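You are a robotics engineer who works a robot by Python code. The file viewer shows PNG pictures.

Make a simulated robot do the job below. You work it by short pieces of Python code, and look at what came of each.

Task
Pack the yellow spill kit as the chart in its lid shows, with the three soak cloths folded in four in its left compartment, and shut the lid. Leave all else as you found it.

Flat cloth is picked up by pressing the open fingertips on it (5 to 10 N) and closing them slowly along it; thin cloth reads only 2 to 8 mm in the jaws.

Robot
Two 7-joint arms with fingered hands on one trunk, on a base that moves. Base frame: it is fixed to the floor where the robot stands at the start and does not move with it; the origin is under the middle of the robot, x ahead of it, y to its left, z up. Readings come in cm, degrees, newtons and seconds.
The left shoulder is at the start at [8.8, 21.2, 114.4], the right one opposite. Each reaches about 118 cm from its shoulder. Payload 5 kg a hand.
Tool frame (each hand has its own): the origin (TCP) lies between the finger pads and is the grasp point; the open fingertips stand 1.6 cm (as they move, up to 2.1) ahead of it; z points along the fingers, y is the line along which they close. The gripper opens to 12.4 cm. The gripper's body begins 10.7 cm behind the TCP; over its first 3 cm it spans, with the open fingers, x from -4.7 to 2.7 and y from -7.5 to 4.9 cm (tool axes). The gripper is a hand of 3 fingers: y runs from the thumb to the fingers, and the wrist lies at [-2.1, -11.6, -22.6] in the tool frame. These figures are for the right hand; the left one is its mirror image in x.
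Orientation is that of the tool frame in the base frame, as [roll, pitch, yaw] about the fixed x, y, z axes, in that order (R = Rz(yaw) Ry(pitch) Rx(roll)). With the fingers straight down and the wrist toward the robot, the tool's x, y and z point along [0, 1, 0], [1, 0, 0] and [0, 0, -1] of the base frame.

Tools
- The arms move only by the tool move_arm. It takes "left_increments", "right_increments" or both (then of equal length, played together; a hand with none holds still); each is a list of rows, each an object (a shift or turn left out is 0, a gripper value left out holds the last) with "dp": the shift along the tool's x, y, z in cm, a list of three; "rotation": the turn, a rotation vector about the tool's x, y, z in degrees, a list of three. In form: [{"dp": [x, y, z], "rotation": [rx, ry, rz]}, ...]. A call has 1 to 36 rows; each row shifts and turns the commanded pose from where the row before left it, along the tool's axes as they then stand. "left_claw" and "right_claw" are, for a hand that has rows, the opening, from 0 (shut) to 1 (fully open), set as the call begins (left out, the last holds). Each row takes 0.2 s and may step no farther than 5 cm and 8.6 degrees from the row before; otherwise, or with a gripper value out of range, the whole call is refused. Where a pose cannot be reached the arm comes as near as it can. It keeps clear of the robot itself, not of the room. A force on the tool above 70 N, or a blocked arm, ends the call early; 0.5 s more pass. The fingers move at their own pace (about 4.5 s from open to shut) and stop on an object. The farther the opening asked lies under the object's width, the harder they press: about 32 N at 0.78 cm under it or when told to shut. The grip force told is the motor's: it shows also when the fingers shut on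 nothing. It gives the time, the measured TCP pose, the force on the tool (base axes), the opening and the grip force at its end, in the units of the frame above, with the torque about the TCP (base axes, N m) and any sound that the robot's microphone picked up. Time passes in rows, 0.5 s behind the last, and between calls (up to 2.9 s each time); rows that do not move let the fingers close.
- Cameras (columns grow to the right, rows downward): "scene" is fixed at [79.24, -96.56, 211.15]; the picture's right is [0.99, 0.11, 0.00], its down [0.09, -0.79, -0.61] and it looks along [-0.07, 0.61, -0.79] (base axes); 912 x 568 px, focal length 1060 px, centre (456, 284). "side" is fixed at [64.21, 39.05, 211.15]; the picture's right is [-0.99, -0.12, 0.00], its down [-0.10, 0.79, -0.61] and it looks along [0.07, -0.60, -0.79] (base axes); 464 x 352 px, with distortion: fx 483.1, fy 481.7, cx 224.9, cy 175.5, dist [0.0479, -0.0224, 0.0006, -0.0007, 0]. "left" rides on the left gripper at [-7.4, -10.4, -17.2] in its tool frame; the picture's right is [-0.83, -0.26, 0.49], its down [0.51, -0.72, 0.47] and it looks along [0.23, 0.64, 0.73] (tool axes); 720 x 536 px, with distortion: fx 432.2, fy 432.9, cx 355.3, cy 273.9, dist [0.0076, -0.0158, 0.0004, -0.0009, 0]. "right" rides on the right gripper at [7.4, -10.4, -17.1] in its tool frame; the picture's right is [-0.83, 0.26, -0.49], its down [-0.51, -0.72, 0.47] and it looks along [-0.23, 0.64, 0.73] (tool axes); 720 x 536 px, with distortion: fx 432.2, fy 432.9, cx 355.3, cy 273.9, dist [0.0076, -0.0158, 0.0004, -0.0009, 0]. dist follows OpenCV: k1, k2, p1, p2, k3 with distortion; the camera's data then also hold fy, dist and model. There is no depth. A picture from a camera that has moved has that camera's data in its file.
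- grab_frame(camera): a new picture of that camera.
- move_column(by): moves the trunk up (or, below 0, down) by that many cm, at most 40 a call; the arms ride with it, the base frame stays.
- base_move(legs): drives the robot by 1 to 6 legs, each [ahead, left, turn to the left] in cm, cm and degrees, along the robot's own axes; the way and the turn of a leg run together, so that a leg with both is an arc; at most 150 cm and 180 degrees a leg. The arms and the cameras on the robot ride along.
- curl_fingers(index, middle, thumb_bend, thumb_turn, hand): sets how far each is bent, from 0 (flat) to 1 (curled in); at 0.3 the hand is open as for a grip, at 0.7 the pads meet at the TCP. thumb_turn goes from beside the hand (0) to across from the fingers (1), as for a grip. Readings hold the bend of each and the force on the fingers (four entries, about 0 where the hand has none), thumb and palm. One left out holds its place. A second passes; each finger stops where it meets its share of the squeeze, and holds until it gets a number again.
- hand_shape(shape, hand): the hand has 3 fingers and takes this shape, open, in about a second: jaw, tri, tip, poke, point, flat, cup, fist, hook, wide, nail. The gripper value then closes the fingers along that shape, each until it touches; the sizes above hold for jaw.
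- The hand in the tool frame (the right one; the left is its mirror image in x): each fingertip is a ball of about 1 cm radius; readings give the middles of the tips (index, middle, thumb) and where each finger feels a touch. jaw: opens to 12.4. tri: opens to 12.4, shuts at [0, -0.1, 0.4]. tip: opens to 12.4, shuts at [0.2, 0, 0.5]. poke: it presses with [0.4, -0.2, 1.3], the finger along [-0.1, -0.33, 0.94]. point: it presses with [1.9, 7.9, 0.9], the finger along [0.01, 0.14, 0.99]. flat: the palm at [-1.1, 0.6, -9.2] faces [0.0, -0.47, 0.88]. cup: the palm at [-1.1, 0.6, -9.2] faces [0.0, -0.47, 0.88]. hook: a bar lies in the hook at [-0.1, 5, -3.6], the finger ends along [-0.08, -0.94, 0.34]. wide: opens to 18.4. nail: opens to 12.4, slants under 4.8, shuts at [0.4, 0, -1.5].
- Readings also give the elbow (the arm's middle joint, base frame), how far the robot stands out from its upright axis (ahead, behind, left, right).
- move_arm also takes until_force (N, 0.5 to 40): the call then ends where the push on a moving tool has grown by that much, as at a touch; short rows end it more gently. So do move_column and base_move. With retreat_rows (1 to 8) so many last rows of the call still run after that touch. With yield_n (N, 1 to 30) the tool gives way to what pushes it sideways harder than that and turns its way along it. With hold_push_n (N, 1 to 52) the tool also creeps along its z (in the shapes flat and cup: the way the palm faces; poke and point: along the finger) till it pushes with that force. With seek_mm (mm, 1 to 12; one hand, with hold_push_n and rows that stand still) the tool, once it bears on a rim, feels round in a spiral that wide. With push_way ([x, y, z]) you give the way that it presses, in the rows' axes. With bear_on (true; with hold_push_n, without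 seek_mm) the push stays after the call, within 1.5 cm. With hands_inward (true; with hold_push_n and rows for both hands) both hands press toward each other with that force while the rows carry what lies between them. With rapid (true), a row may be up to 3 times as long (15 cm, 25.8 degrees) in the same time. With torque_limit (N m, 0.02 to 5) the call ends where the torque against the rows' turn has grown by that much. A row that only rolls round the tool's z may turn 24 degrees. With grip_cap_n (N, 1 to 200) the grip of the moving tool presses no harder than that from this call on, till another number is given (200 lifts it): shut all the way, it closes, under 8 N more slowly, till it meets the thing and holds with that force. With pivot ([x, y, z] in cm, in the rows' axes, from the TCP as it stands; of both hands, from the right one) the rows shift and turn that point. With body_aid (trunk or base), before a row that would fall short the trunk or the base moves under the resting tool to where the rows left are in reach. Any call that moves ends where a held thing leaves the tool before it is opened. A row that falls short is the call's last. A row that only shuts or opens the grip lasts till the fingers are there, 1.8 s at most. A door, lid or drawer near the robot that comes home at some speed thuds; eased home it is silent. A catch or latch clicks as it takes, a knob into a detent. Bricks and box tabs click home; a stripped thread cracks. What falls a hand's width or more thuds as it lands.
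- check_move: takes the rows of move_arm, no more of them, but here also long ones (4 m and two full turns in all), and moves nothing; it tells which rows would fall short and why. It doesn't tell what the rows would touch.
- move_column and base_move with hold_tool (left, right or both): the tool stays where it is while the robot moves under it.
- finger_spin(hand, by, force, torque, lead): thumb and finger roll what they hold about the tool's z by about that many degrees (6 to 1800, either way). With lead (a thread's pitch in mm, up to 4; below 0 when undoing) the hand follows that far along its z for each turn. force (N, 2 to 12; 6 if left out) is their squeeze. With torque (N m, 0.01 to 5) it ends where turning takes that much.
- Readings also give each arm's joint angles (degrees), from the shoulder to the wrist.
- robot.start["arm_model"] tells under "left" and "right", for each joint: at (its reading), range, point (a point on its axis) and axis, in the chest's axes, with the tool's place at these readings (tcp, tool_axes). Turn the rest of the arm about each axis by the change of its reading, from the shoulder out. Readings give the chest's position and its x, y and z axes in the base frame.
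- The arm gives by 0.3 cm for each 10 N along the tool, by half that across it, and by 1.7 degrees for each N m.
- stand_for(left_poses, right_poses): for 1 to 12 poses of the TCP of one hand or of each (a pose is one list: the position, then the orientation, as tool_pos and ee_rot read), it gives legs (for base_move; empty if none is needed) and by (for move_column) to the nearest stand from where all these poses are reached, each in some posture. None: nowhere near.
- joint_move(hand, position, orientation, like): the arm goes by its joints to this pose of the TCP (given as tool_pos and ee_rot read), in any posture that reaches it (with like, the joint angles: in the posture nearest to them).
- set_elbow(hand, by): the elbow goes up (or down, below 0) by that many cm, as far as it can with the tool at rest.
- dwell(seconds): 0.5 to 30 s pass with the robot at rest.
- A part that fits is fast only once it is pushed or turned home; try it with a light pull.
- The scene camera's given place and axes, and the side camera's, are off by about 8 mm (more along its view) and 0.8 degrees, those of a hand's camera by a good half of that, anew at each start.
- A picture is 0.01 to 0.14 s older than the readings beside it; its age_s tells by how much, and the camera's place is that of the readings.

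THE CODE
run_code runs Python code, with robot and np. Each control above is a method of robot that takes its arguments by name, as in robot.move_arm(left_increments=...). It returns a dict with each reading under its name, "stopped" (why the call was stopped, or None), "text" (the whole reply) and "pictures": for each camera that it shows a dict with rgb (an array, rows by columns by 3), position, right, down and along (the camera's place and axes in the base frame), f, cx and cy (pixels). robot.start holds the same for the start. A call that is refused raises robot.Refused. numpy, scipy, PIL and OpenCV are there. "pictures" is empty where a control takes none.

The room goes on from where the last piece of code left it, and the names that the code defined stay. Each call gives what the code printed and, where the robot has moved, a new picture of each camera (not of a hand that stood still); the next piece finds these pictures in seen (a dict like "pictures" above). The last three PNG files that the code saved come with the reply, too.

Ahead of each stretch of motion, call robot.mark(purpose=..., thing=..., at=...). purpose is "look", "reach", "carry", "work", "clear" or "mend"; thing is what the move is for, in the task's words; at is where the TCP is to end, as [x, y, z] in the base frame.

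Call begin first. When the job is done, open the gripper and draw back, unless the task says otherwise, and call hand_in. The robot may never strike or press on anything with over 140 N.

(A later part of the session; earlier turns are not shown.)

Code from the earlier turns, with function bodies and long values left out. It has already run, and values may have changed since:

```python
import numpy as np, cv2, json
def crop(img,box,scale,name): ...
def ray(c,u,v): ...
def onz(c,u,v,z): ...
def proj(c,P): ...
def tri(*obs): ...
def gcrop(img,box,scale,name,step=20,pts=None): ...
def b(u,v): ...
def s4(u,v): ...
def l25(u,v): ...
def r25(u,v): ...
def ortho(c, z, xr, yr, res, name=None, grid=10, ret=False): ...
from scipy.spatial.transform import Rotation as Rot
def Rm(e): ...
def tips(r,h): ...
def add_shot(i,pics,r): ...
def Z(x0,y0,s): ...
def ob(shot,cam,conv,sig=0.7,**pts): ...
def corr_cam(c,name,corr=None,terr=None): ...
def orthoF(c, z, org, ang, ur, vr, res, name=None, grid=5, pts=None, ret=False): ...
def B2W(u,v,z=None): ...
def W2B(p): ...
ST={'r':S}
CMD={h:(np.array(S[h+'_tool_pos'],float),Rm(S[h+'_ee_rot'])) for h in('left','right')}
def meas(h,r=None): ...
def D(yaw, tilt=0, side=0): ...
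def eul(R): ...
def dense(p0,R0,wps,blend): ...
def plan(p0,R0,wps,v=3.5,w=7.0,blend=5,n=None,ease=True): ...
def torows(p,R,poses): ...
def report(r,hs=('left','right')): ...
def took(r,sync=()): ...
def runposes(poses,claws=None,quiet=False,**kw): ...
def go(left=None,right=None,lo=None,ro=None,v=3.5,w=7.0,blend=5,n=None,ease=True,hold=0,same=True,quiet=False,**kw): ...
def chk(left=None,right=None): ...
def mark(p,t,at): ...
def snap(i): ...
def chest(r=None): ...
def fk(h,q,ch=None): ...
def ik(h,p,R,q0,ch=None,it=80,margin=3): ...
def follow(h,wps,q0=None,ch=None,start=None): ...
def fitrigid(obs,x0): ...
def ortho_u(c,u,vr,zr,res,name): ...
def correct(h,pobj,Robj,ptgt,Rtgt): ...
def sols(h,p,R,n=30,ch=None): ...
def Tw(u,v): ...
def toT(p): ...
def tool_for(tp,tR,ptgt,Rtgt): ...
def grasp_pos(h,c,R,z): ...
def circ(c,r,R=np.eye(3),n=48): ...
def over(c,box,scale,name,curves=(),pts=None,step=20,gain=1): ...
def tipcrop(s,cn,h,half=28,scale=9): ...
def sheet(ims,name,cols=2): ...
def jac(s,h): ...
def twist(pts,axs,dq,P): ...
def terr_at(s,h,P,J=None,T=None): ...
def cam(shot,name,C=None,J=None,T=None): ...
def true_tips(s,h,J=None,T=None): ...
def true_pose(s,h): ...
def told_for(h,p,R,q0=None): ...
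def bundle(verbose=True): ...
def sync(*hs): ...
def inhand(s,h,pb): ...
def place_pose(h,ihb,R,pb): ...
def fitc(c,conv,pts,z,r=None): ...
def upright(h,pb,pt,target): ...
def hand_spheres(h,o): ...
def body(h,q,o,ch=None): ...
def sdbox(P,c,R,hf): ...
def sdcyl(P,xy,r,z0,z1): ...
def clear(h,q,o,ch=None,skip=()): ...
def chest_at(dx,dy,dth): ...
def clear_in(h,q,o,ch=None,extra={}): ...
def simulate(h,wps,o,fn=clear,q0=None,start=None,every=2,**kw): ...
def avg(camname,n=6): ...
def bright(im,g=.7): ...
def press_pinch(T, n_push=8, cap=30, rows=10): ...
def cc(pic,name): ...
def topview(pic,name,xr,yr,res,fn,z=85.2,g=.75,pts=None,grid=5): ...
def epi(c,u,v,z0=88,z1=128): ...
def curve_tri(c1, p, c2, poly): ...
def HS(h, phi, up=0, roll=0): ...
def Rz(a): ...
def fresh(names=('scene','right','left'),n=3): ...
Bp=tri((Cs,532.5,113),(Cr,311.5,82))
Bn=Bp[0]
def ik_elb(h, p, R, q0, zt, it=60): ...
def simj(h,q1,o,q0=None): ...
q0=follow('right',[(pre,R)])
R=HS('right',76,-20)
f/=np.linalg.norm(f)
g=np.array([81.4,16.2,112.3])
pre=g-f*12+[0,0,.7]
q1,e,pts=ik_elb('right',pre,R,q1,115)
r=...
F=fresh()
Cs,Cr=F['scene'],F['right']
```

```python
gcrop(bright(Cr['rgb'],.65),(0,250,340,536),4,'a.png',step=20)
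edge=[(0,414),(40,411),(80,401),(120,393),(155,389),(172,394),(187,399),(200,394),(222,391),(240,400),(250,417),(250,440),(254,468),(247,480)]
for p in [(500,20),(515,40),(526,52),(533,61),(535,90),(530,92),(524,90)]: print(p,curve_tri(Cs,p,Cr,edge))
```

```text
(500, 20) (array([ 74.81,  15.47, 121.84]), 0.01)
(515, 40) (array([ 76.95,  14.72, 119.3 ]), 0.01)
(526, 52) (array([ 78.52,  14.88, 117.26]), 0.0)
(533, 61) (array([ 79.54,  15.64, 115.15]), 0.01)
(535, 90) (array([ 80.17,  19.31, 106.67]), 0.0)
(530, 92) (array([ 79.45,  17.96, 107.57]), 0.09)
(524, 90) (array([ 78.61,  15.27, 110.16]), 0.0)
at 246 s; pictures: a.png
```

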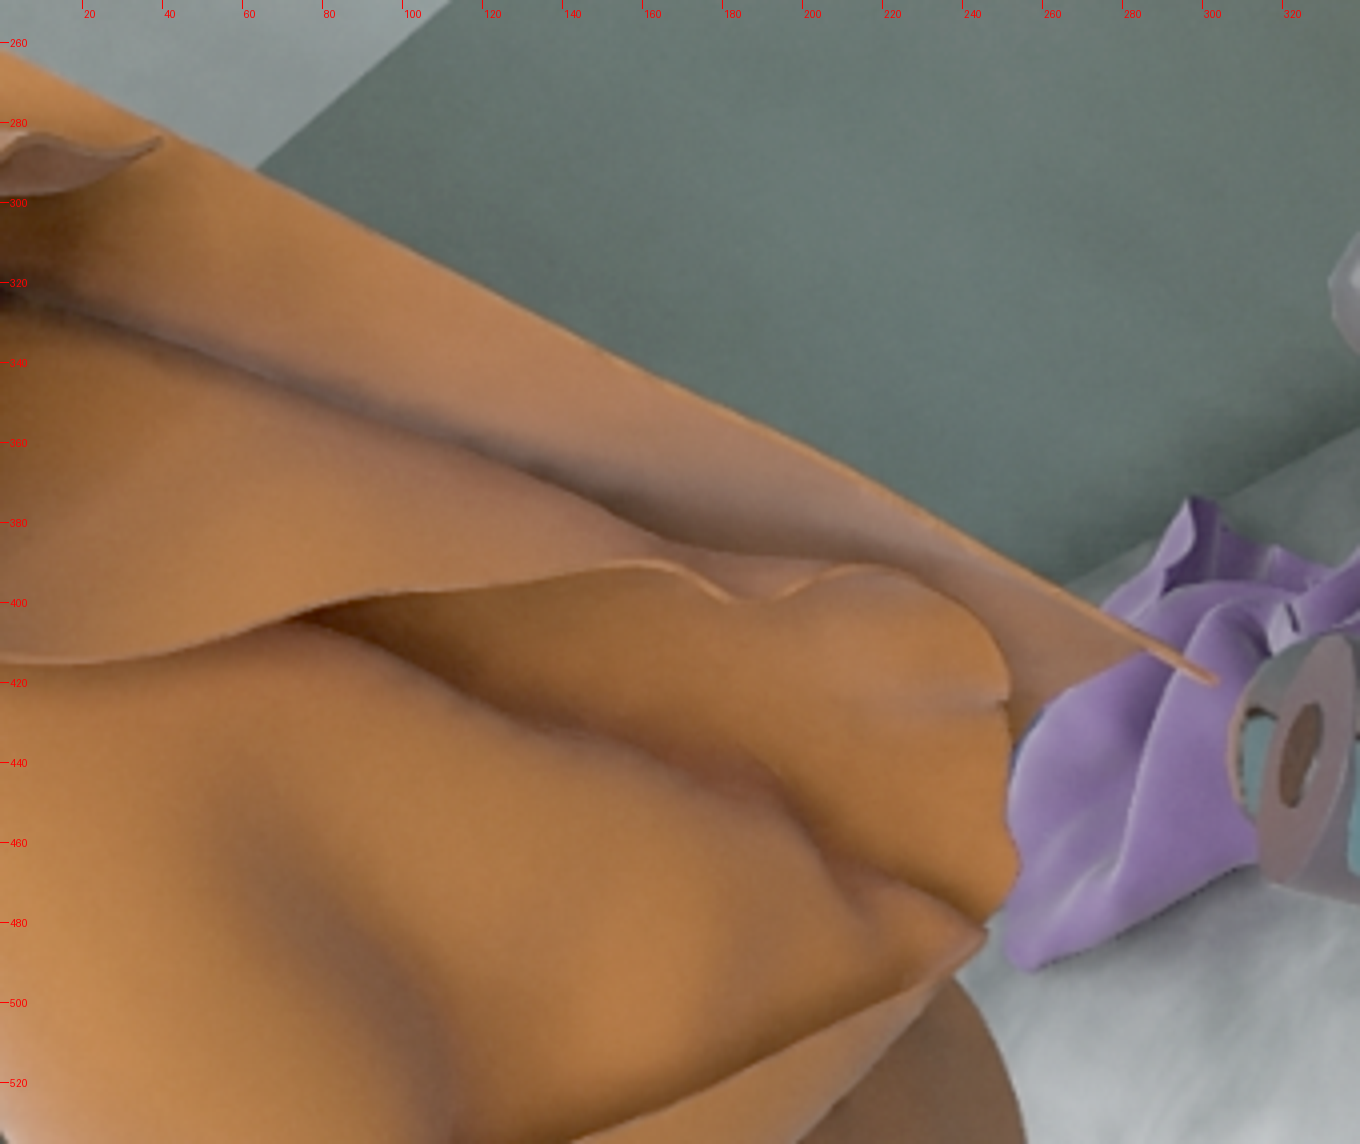

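```python
g=np.array([81.8,14.9,111.9]);gt,Rt=told_for('right',g,R)
mark('reach','orange soak cloth corner',g.tolist())
r=go(right=[(gt,R)],v=2,quiet=True)
r=go(right=[],n=9,ro=0,grip_cap_n=30)
def hs(h,r=None):
    r=r or ST['r'];t=np.array(r[h+'_fingertips']);print(h,'open',r[h+'_opening'],'grip',r[h+'_finger_force'],'tips',t.tolist(),'d',np.linalg.norm(t[0]-t[2]).round(2),np.linalg.norm(t[1]-t[2]).round(2),r[h+'_finger forces'])
hs('right');hs('left')
```

```text
right pos [ 81.93  14.62 111.87] rot [179.7 -70.   76.5] F [-2.8 -0.9  0.1] T [ 0.01 -0.1  -0.25] open 0.0 grip 30.2 elb [ 60. -48. 115.] q [ 98.  35. -84. 124.  10. -54. 149.]
  | right joints allow a turn about the tool's z of: [90.0, -70.0]
right open 0.0 grip 30.2 tips [[0.96, 0.84, 0.6], [-1.86, 0.15, 0.35], [0.09, -0.48, 0.45]] d 1.59 2.05 [0.0, 0.0, 0.1, 0.0, 0.0, 0.0]
left open 0.0 grip 30.1 tips [[-0.97, 0.66, 0.56], [1.55, -0.43, 0.09], [0.12, -0.96, 0.42]] d 1.96 1.56 [0.0, 0.0, 0.0, 0.0, 0.0, 0.0]
at 252 s; pictures: scene, right, side
```

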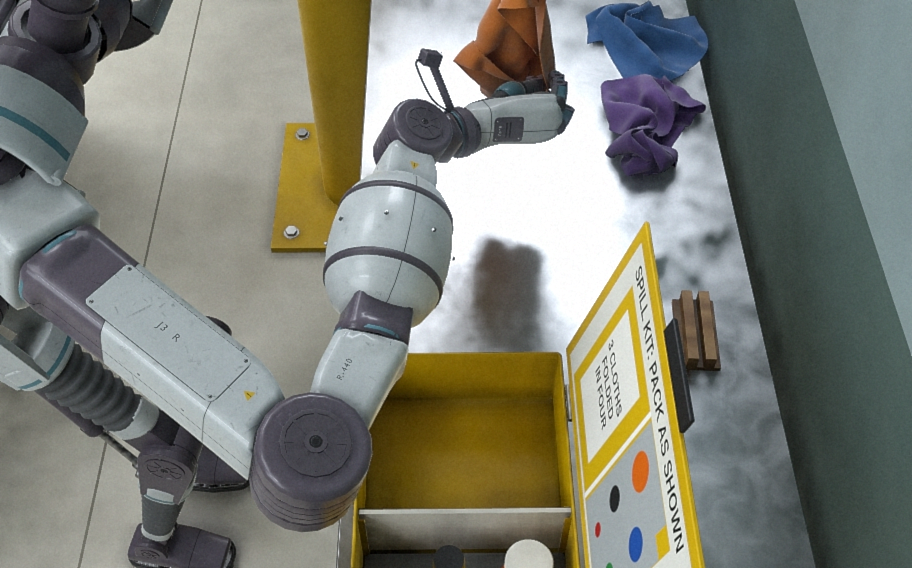

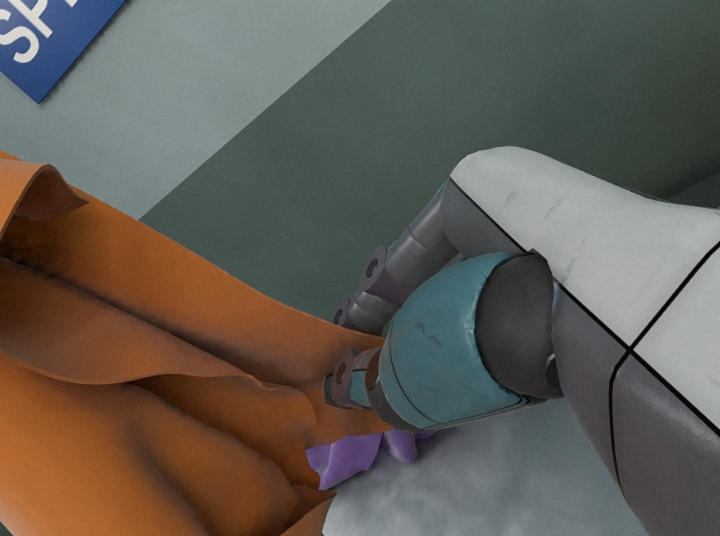

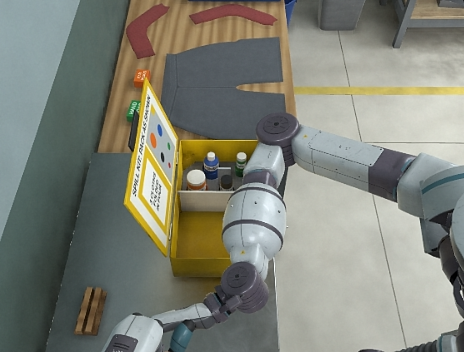

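```python
R2=HS('right',88,-58)
W=[(np.array([81.5,8,118.]),Rot.from_matrix([Rt,R2]).mean(weights=[.6,.4]).as_matrix()),(np.array([80,1.5,129.]),R2)]
q=follow('right',W);simulate('right',W,0)
def hh(ql,qr,ol=0,orr=0):
    a=body('left',ql,ol);b=body('right',qr,orr)
    return round(float((np.linalg.norm(a[:,None,:3]-b[None,:,:3],axis=2)-a[:,None,3]-b[None,:,3]).min()),1)
print(hh(ST['r']['left_joint angles'],q))
mark('work','orange soak cloth',[80,1.5,129])
r=go(right=W,v=2.5,w=5,hold=2);hs('right');hs('left')
```

```text
[ 82.   8. 118.] err 0.0 0.0 q [116.  42. -88. 126.  39. -53. 131.] elb [ 58. -53. 127.] wr [ 67.  -9. 129.]
[ 80.   2. 129.] err 0.0 0.0 q [138.  44. -90. 119.  78. -62.  96.] elb [ 54. -54. 141.] wr [ 68. -12. 147.]
{'ik': (np.float64(-0.0), [82.0, 14.0, 113.0])} q [138.  44. -90. 119.  78. -62.  96.] elb [ 54. -54. 141.]
12.3
right pos [ 79.97   1.49 129.1 ] rot [-180.   -32.1   87.9] F [-1.1  0.  -0.2] T [ 0.04 -0.16 -0.12] open 0.0 grip 29.3 elb [ 55. -54. 140.] q [137.  44. -88. 119.  77. -63.  96.]
  | right joints allow a turn about the tool's z of: [130.0, -240.0]
right open 0.0 grip 29.3 tips [[0.97, 0.87, 0.62], [-1.86, 0.15, 0.35], [0.17, -0.27, 0.44]] d 1.4 2.07 [0.0, 0.0, 0.0, 0.1, 0.0, 0.0]
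left open 0.0 grip 29.6 tips [[-0.97, 0.66, 0.56], [1.55, -0.43, 0.09], [0.12, -0.96, 0.42]] d 1.96 1.56 [0.0, 0.1, 0.0, 0.0, 0.0, 0.0]
at 255 s; pictures: scene, right, side
```

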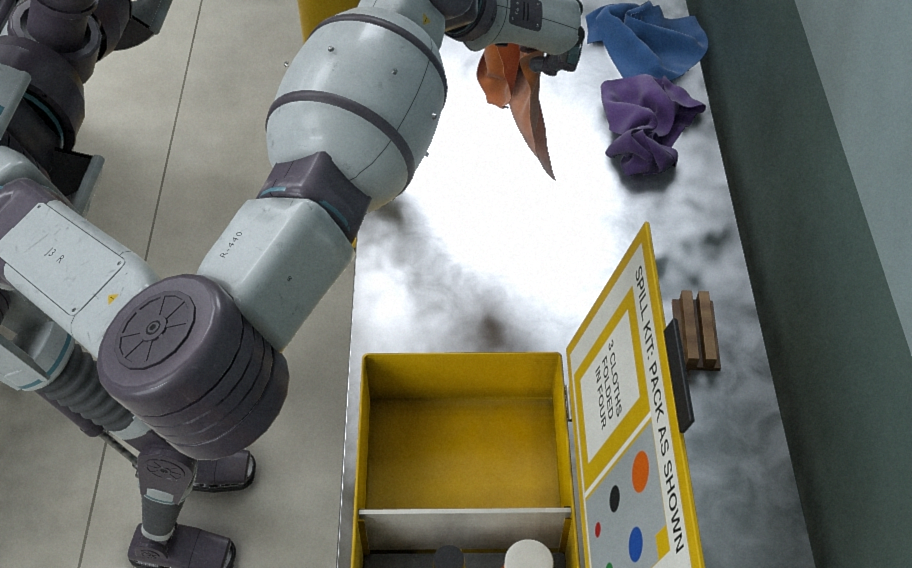

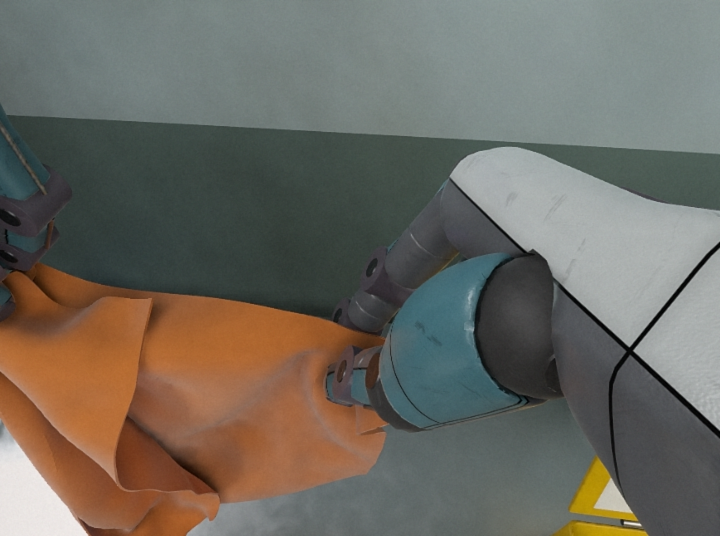

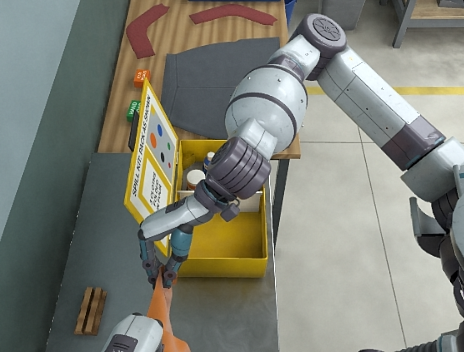

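```python
RLh=HS('left',-80,-22)
WL=[(np.array([80,28,128.]),Rot.from_matrix([CMD['left'][1],RLh]).mean(weights=[.7,.3]).as_matrix()),(np.array([78,33,112.]),RLh)]
WR=[(np.array([80,6,138.]),D(90,0,0))]
ql=follow('left',WL+[(np.array([80,16,107.]),RLh)]);simulate('left',WL+[(np.array([80,16,107.]),RLh)],4)
qr=follow('right',WR);print(hh(ql,qr,4,0))
```

```text
[ 80.  28. 128.] err 0.0 0.0 q [ 98.  56. -38.  91. 120. -95. -27.] elb [ 48.  58. 121.] wr [ 82.  45. 147.]
[ 78.  33. 112.] err 0.0 0.0 q [ 53.  94. -42. 117. 161. -16.  -2.] elb [ 22.  67. 129.] wr [ 63.  52. 118.]
[ 80.  16. 107.] err 0.0 0.0 q [ 57.  73. -43. 125.  60. -18.  90.] elb [ 31.  64. 114.] wr [ 65.  35. 113.]
{'ik': (np.float64(-0.0), [79.0, 20.0, 133.0])} q [ 57.  74. -44. 125.  60. -18.  90.] elb [ 31.  64. 115.]
[ 80.   6. 138.] err 0.0 0.0 q [151.  23. -91. 100.  89. -88.  77.] elb [ 57. -38. 154.] wr [ 68.   4. 161.]
26.5
at 255 s; pictures: none, as the robot has not moved
```

```python
R1=HS('left',-90,-42)
WL=[(np.array([80,27,128.]),Rot.from_matrix([CMD['left'][1],R1]).mean(weights=[.62,.38]).as_matrix()),(np.array([81,31,116.]),R1)]
RLh=HS('left',-95,-25)
ql=follow('left',WL+[(np.array([80,16,107.]),RLh)]);simulate('left',WL+[(np.array([80,16,107.]),RLh)],4)
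mark('reach','orange soak cloth corner',[80,16,107])
pl_=[CMD['left']]*2+plan(*CMD['left'],WL,3,7)
n=len(pl_);pr_=[CMD['right']]*3+plan(*CMD['right'],WR,n=10)
r=runposes({'left':pl_,'right':pr_},{'left':4.5/12.4});hs('right')
```

```text
[ 80.  27. 128.] err 0.0 0.0 q [ 98.  58. -39.  94. 117. -90. -17.] elb [ 47.  59. 121.] wr [ 80.  44. 147.]
[ 81.  31. 116.] err 0.0 0.0 q [ 75.  82. -43. 112. 109. -44.  37.] elb [ 29.  66. 123.] wr [ 69.  49. 129.]
[ 80.  16. 107.] err 0.0 0.0 q [ 66.  71. -48. 116. 111. -26.  36.] elb [ 34.  64. 115.] wr [ 70.  38. 115.]
{'ik': (np.float64(-0.0), [79.0, 20.0, 133.0])} q [ 66.  71. -48. 116. 111. -26.  36.] elb [ 34.  64. 115.]
left pos [ 80.94  31.07 116.25] rot [179.7  48.2  89.8] F [-0.9  0.3  0.1] T [ 0.   -0.06  0.08] open 4.59 grip 0.1 elb [ 29.  66. 123.] q [ 74.  82. -41. 112. 109. -44.  37.]
right pos [ 80.01   6.06 138.02] rot [179.9  -0.1  90. ] F [-0.1 -0.1 -0.4] T [ 0.07 -0.04  0.02] open 0.0 grip 29.9 elb [ 57. -38. 154.] q [152.  23. -92. 100.  89. -88.  77.]
  | left joints allow a turn about the tool's z of: [190.0, -150.0] | right joints allow a turn about the tool's z of: [100.0, -160.0]
right open 0.0 grip 29.9 tips [[1.1, 0.95, 0.59], [-1.86, 0.15, 0.35], [0.04, -0.18, 0.28]] d 1.58 1.93 [0.0, 0.0, 0.1, 0.0, 0.0, 0.1]
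at 260 s; pictures: scene, right, left, side
```

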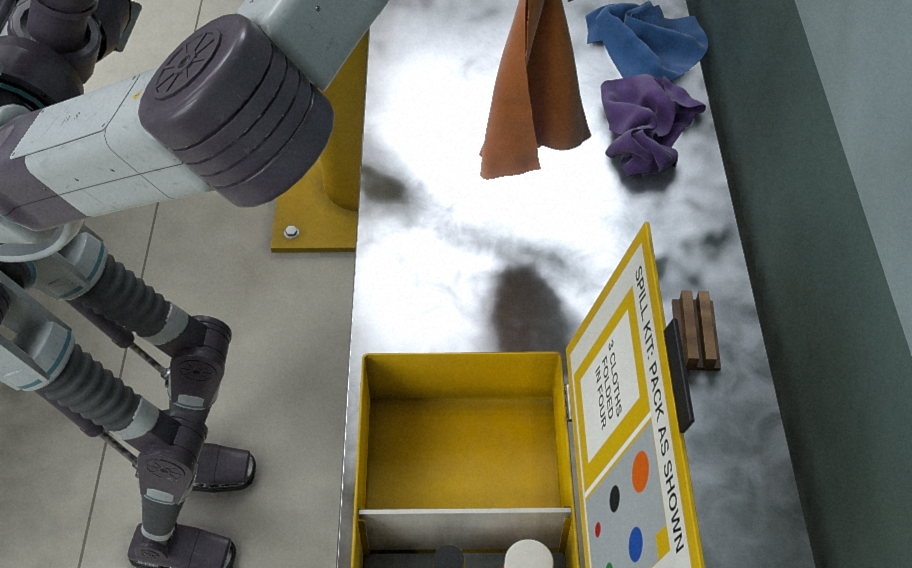

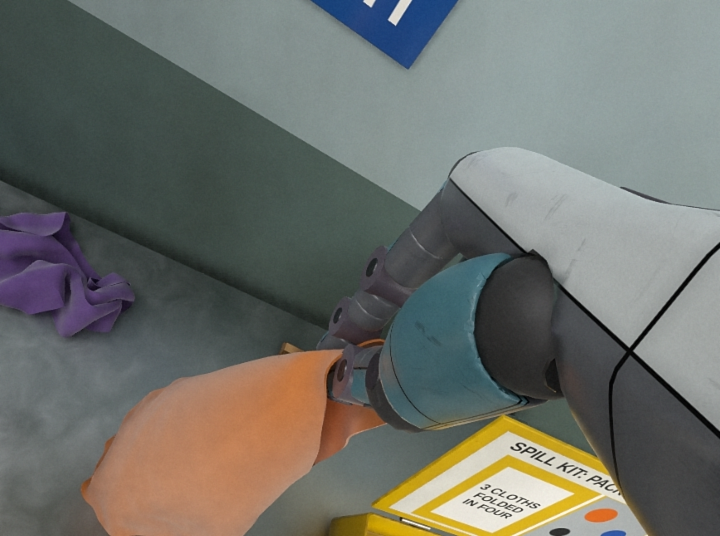

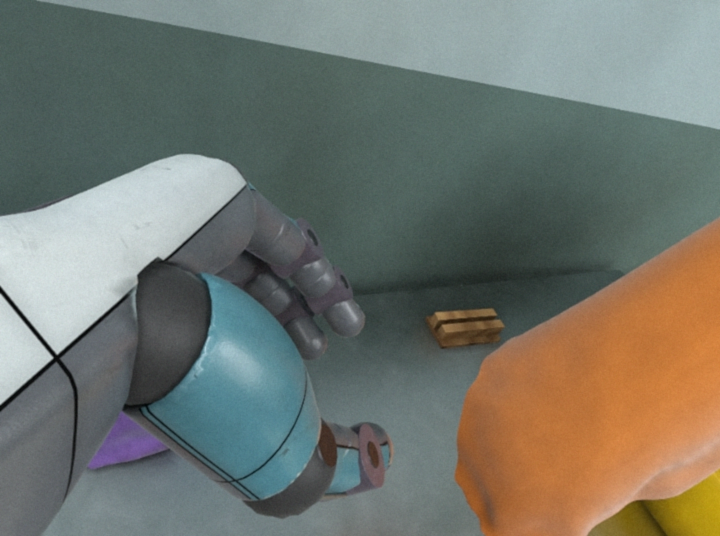

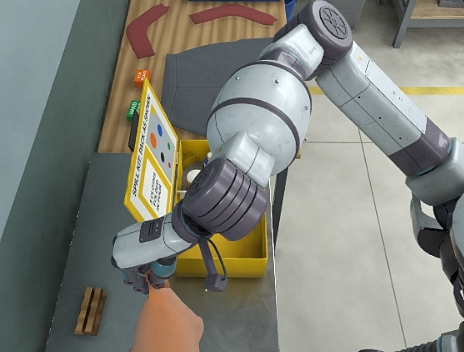

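```python
F=fresh()
gcrop(bright(F['scene']['rgb'],.65),(460,0,610,190),6,'a.png',step=10)
gcrop(bright(F['right']['rgb'],.9),(60,300,420,536),3,'b.png',step=20)
gcrop(bright(F['left']['rgb'],.9),(420,200,720,536),3,'c.png',step=20)
```

```text
at 265 s; pictures: a.png, b.png, c.png
```

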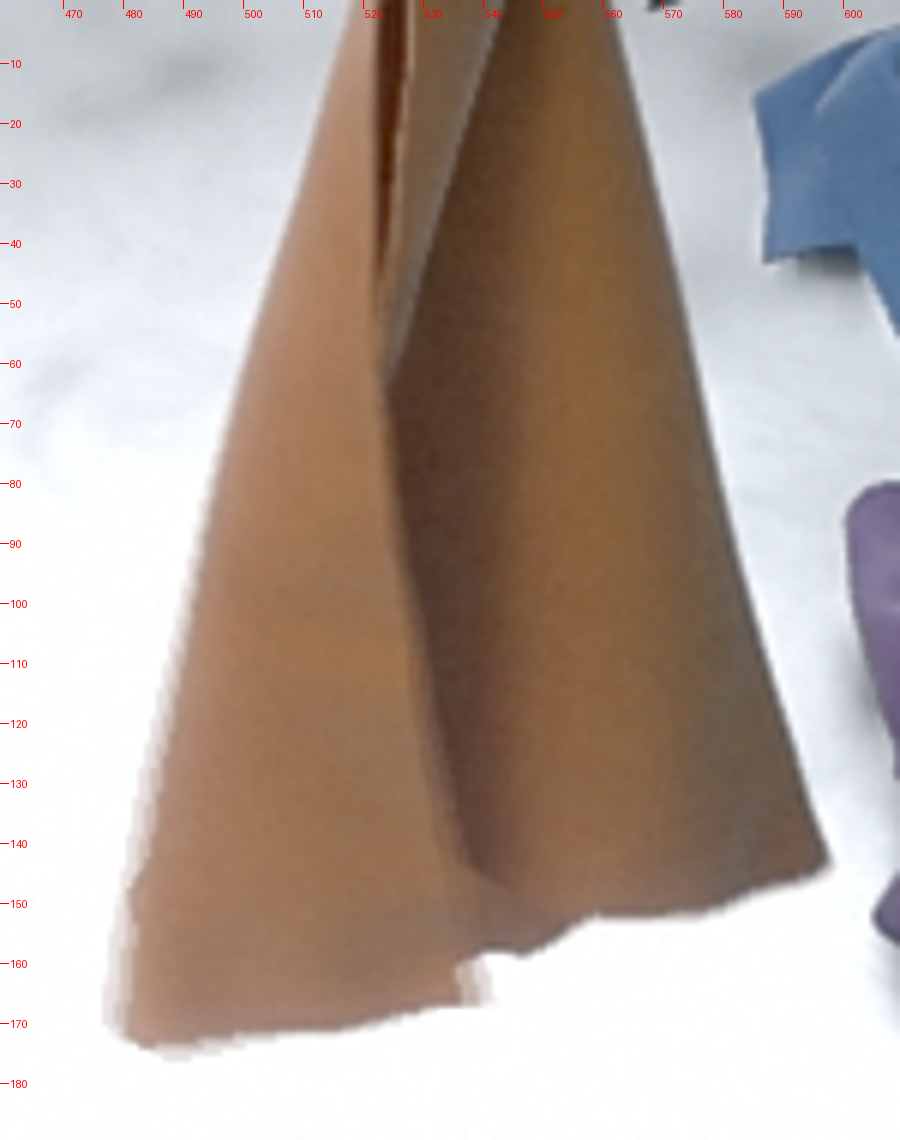

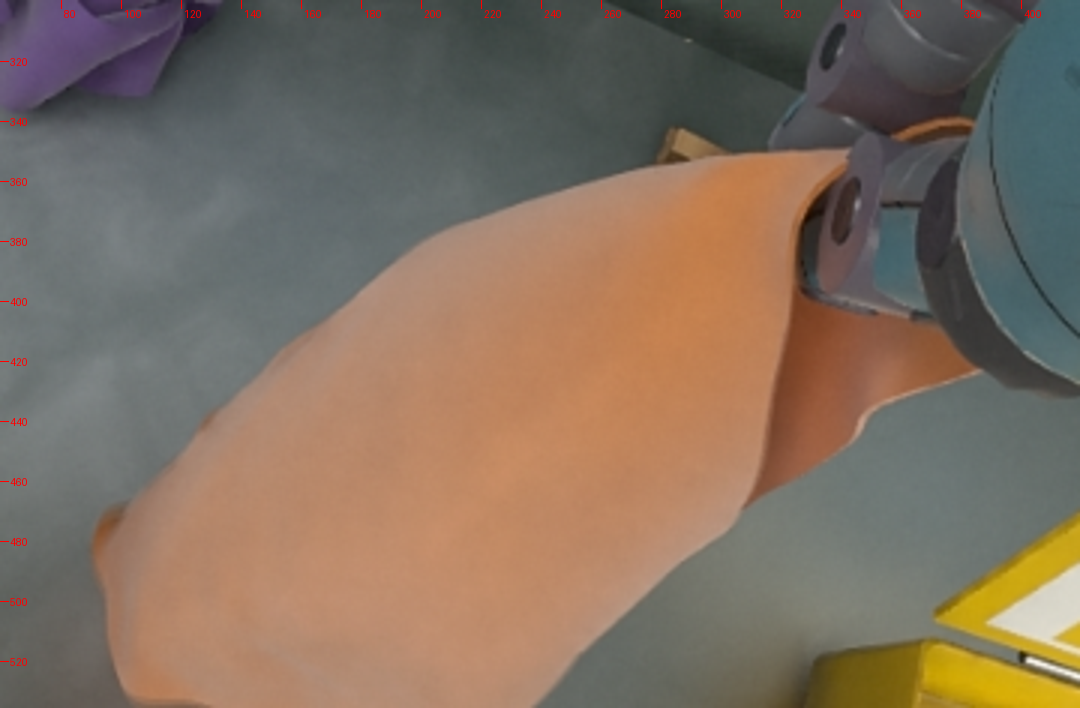

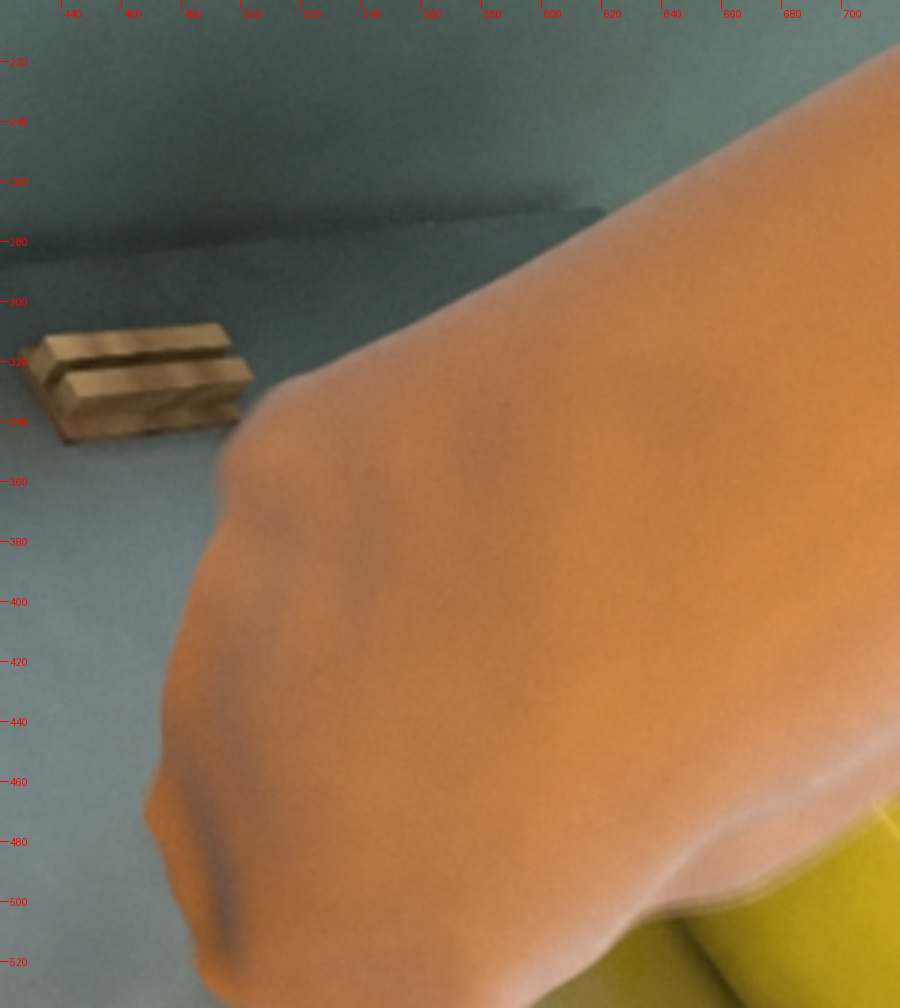

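```python
def smooth(h,wps,n):
    # minimum-jerk timing along the way points
    P=plan(*CMD[h],wps,3.5,7,5,400,False);t=np.arange(1,n+1)/n;s=10*t**3-15*t**4+6*t**5
    s=.25*t+.75*s
    return [P[min(399,max(0,int(round(x*400))-1))] for x in s]
WR=[(np.array([78.5,7,138.]),D(140)),(np.array([77,8,138.]),D(190))]
RLh=HS('left',-104,-25)
WL=[(np.array([86,25,112.]),RLh)]
qr=follow('right',WR);ql=follow('left',WL+[(np.array([82,8,111.]),RLh)]);print(hh(ql,qr,4,0))
mark('reach','orange soak cloth corner',[82,8,111])
r=runposes({'left':smooth('left',WL,22)+[WL[-1]]*3,'right':smooth('right',WR,22)});hs('right')
```

```text
[ 78.   7. 138.] err 0.0 0.0 q [141.  28. -80.  98. 101. -74.  26.] elb [ 59. -43. 146.] wr [ 73.  -3. 161.]
[ 77.   8. 138.] err 0.0 0.0 q [130.  22. -69.  85. 121. -84. -27.] elb [ 64. -38. 140.] wr [ 81.  -3. 161.]
[ 86.  25. 112.] err 0.0 0.0 q [ 70.  65. -40.  96. 128. -51.  16.] elb [ 38.  62. 113.] wr [ 80.  49. 120.]
[ 82.   8. 111.] err 0.0 0.0 q [ 76.  60. -51. 112. 108. -36.  39.] elb [ 42.  59. 112.] wr [ 76.  32. 119.]
15.5
left pos [ 85.97  25.07 112.25] rot [179.3  64.9  75.6] F [-0.3  0.3 -0.1] T [-0.01  0.    0.01] open 4.59 grip 0.0 elb [ 38.  62. 114.] q [ 71.  66. -41.  97. 129. -50.  16.]
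right pos [ 77.06   7.96 138.08] rot [ 179.8   -0.3 -169.9] F [-0.2  0.  -0.2] T [ 0.01 -0.03 -0.09] open 0.0 grip 29.4 elb [ 64. -38. 139.] q [130.  22. -68.  85. 121. -85. -27.]
  | left joints allow a turn about the tool's z of: [120.0, -160.0] | right joints allow a turn about the tool's z of: [200.0, -80.0]
right open 0.0 grip 29.4 tips [[1.1, 0.87, 0.58], [-1.86, 0.15, 0.35], [0.04, -0.18, 0.28]] d 1.52 1.93 [0.0, 0.1, 0.0, 0.0, 0.0, 0.0]
at 270 s; pictures: scene, right, left, side
```

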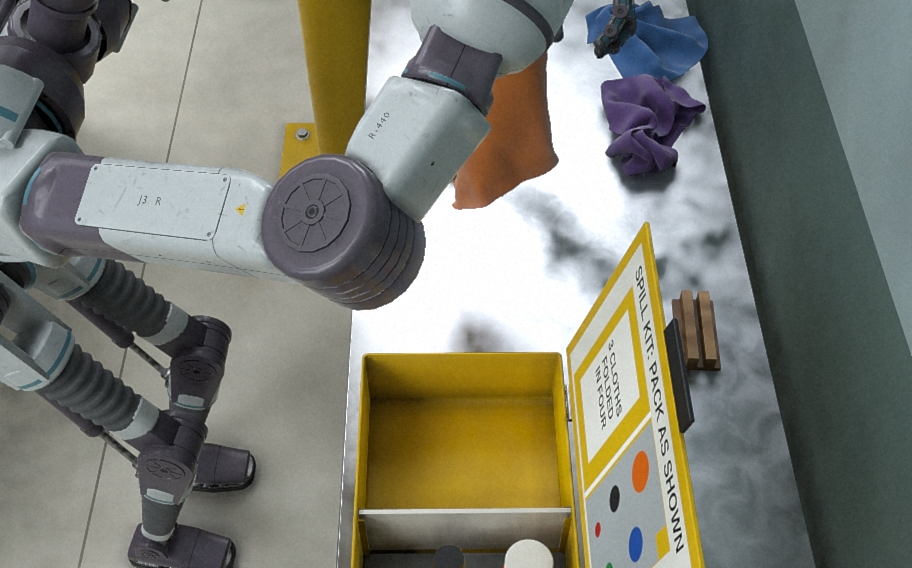

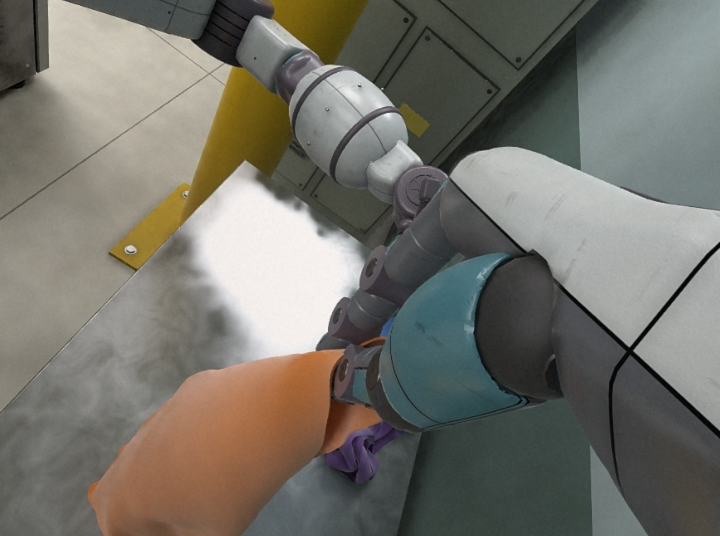

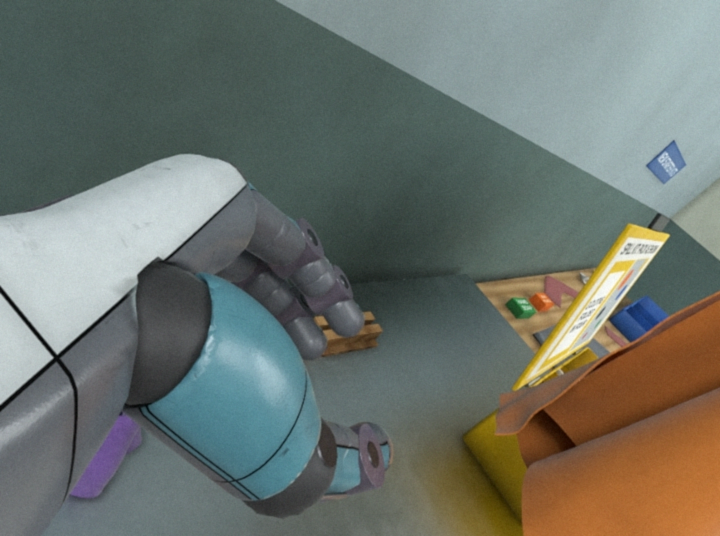

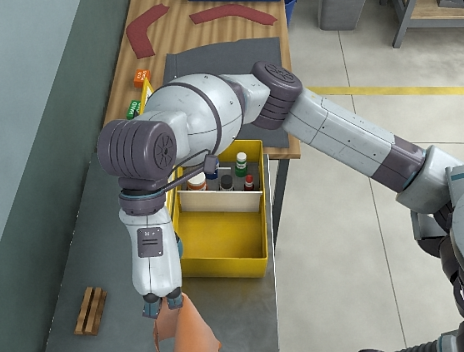

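```python
F=fresh(('scene','left','side'),1)
gcrop(bright(F['scene']['rgb'],.65),(440,40,600,220),5,'a.png',step=10)
gcrop(bright(F['left']['rgb'],.7),(440,260,720,536),4,'b.png',step=10)
gcrop(bright(F['side']['rgb'],.8),(130,280,240,352),8,'c.png',step=10)
for n_ in F: print(n_,proj(F[n_],[[81.5,10,107.5],[77,8,138]]).round(0))
```

```text
scene [[542. 132.]
 [520. -51.]]
left [[ 483.  438.]
 [1014.  160.]]
side [[159. 360.]
 [168. 292.]]
at 273 s; pictures: a.png, b.png, c.png
```

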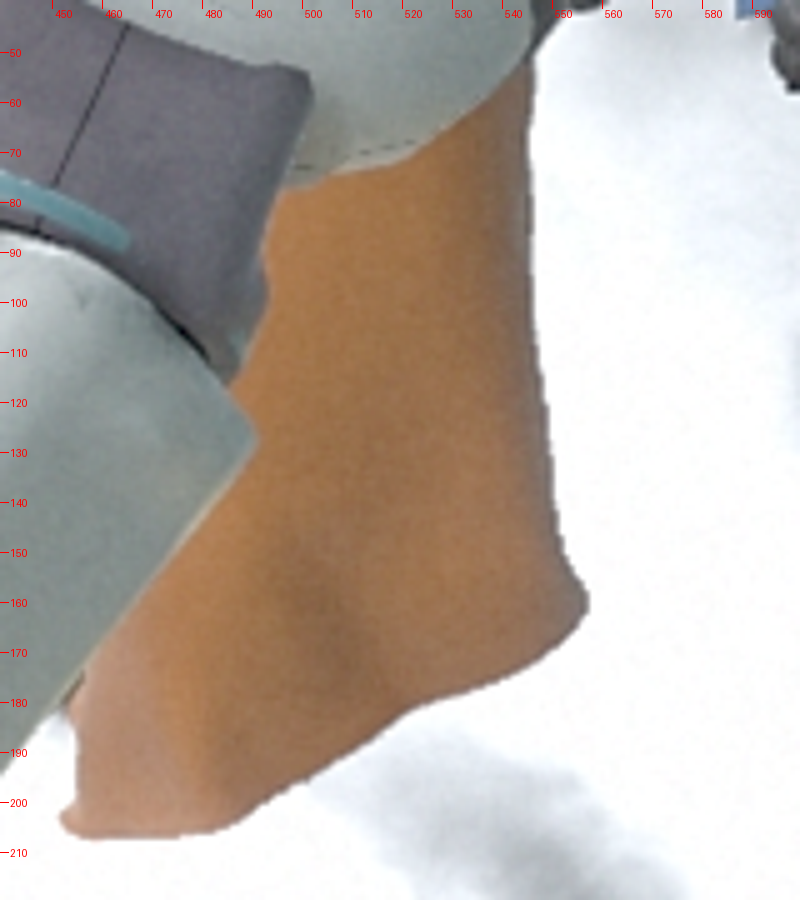

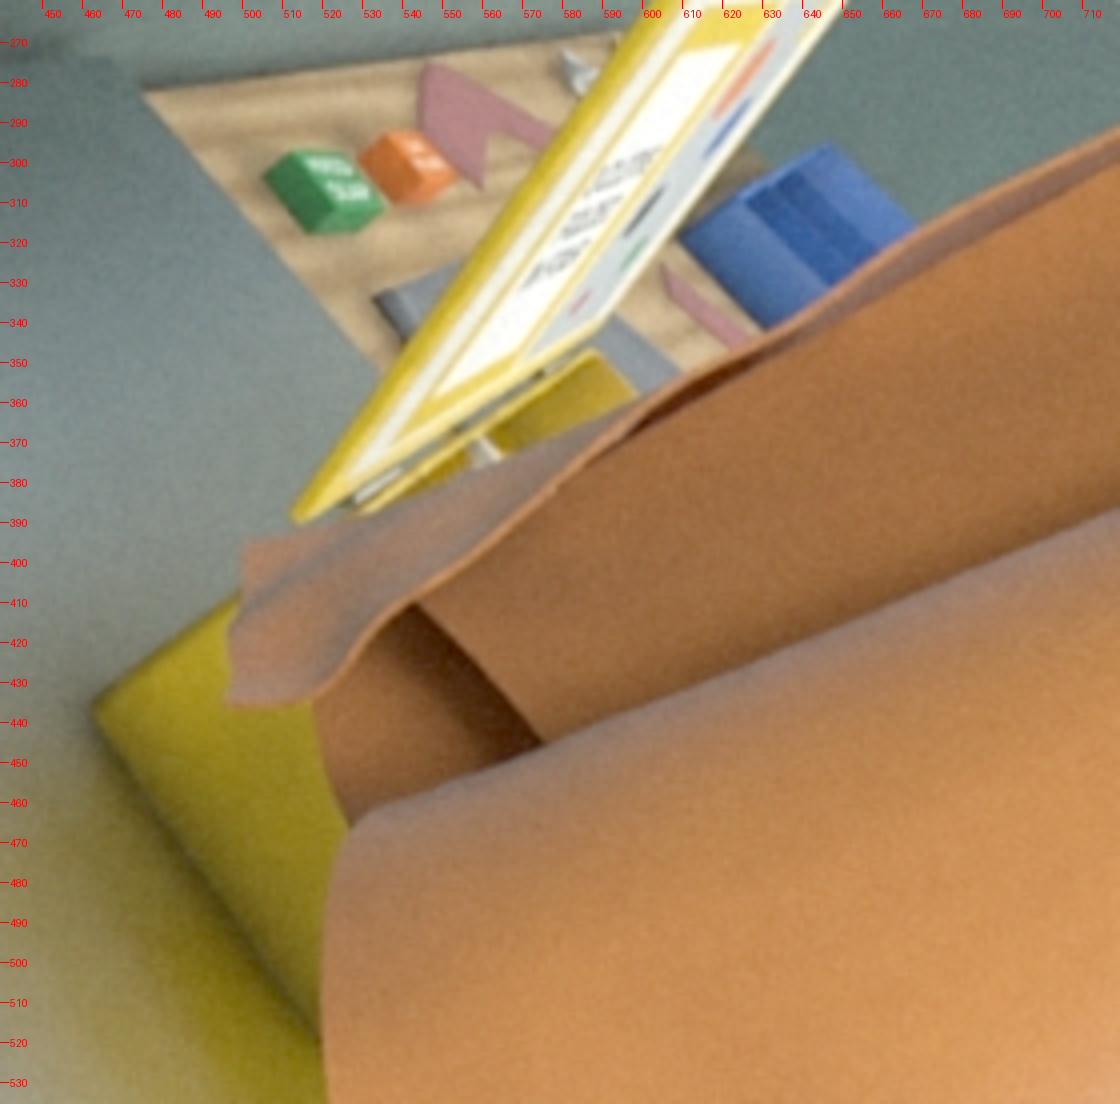

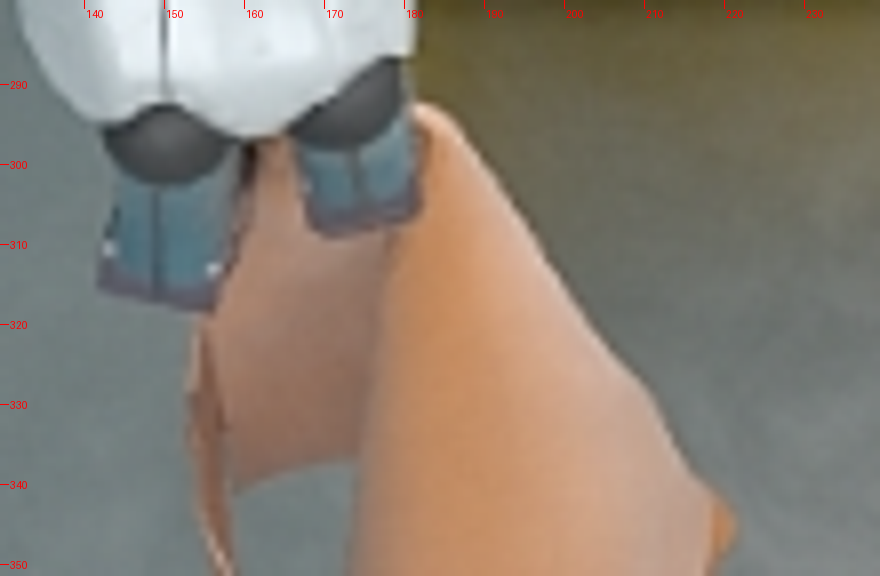

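```python
Cs,Cl,Cd=F['scene'],F['left'],F['side']
print('bulge',tri((Cs,557,160),(Cl,500,396)))
G=np.array([77.06,7.96,137.6])
for nm,p in [('O5',(496,436)),('e1',(517,434)),('e2',(543,410)),('e3',(585,376)),('e4',(650,333)),('b1',(497,418)),('Abot1',(543,410)),('Abot2',(576,446)),('bulge2',(527,467))]:
    o,d=ray(Cl,*p);print(nm,[( (o+d*(y-o[1])/d[1]).round(1).tolist(), round(float(np.linalg.norm(o+d*(y-o[1])/d[1]-G)),1), proj(Cd,o+d*(y-o[1])/d[1])[0].round(0).tolist()) for y in(7,9,11)])
print(Cl['position'])
print(tips(ST['r'],'left'))
```

```text
bulge (array([ 83.84,   4.58, 107.68]), [0.04, 0.04])
O5 [([81.4, 7.0, 106.7], 31.2, [163.0, 347.0]), ([81.2, 9.0, 107.9], 30.0, [161.0, 354.0]), ([81.1, 11.0, 109.1], 28.9, [159.0, 363.0])]
e1 [([80.7, 7.0, 108.3], 29.5, [165.0, 344.0]), ([80.6, 9.0, 109.4], 28.4, [163.0, 352.0]), ([80.5, 11.0, 110.5], 27.4, [161.0, 361.0])]
e2 [([81.1, 7.0, 111.2], 26.7, [162.0, 339.0]), ([80.9, 9.0, 112.1], 25.8, [160.0, 348.0]), ([80.8, 11.0, 113.1], 25.0, [158.0, 357.0])]
e3 [([81.4, 7.0, 115.2], 22.8, [158.0, 332.0]), ([81.2, 9.0, 115.9], 22.1, [157.0, 342.0]), ([81.1, 11.0, 116.6], 21.6, [155.0, 351.0])]
e4 [([81.3, 7.0, 120.2], 18.0, [156.0, 323.0]), ([81.2, 9.0, 120.5], 17.6, [154.0, 333.0]), ([81.0, 11.0, 120.9], 17.4, [152.0, 343.0])]
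b1 [([82.4, 7.0, 107.7], 30.4, [158.0, 344.0]), ([82.2, 9.0, 108.8], 29.3, [156.0, 352.0]), ([82.0, 11.0, 110.0], 28.2, [154.0, 361.0])]
Abot1 [([81.1, 7.0, 111.2], 26.7, [162.0, 339.0]), ([80.9, 9.0, 112.1], 25.8, [160.0, 348.0]), ([80.8, 11.0, 113.1], 25.0, [158.0, 357.0])]
Abot2 [([78.1, 7.0, 111.6], 26.1, [176.0, 340.0]), ([78.2, 9.0, 112.5], 25.1, [174.0, 349.0]), ([78.2, 11.0, 113.4], 24.4, [171.0, 358.0])]
bulge2 [([78.5, 7.0, 107.4], 30.2, [176.0, 347.0]), ([78.6, 9.0, 108.6], 29.1, [173.0, 355.0]), ([78.6, 11.0, 109.8], 28.0, [171.0, 363.0])]
[ 79.1   39.18 126.23]
[[ 89.03  23.46 112.83]
 [ 89.12  24.55 110.61]
 [ 82.68  25.6  112.09]]
at 273 s; pictures: none, as the robot has not moved
```

```python
g=np.array([82.3,7.7,111.1]);gt,Rt=told_for('left',g,RLh);print(gt-g)
f=RLh[:,2]*[1,1,0];f/=np.linalg.norm(f)
mark('reach','orange soak cloth corner',g.tolist())
r=go(left=[(gt-f*7+[0,0,.2],Rt),(gt,Rt)],v=2.2,lo=4.0,quiet=True)
Fa=cc(r['pictures']['left'],'left') if 'left' in r['pictures'] else None
r=go(left=[],n=9,lo=0,grip_cap_n=30);hs('left');hs('right')
if Fa: gcrop(bright(Fa['rgb'],.7),(260,240,620,536),3,'a.png',step=20)
```

```text
[ 0.14  0.2  -0.04]
left pos [ 82.47   8.03 111.2 ] rot [179.5  64.9  75.9] F [-0.5  0.7  0.1] T [-0.01  0.    0.03] open 0.0 grip 30.0 elb [ 42.  59. 112.] q [ 77.  60. -52. 112. 108. -35.  39.]
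  | left joints allow a turn about the tool's z of: [190.0, -170.0]
left open 0.0 grip 30.0 tips [[-0.77, 0.52, 0.4], [1.54, 0.43, 0.57], [0.26, -0.77, 0.38]] d 1.65 1.76 [0.0, 0.0, 0.1, 0.0, 0.1, 0.0]
right open 0.0 grip 29.8 tips [[1.1, 0.87, 0.58], [-1.86, 0.15, 0.35], [0.04, -0.18, 0.28]] d 1.52 1.93 [0.0, 0.1, 0.0, 0.0, 0.1, 0.0]
at 281 s; pictures: scene, left, side
```

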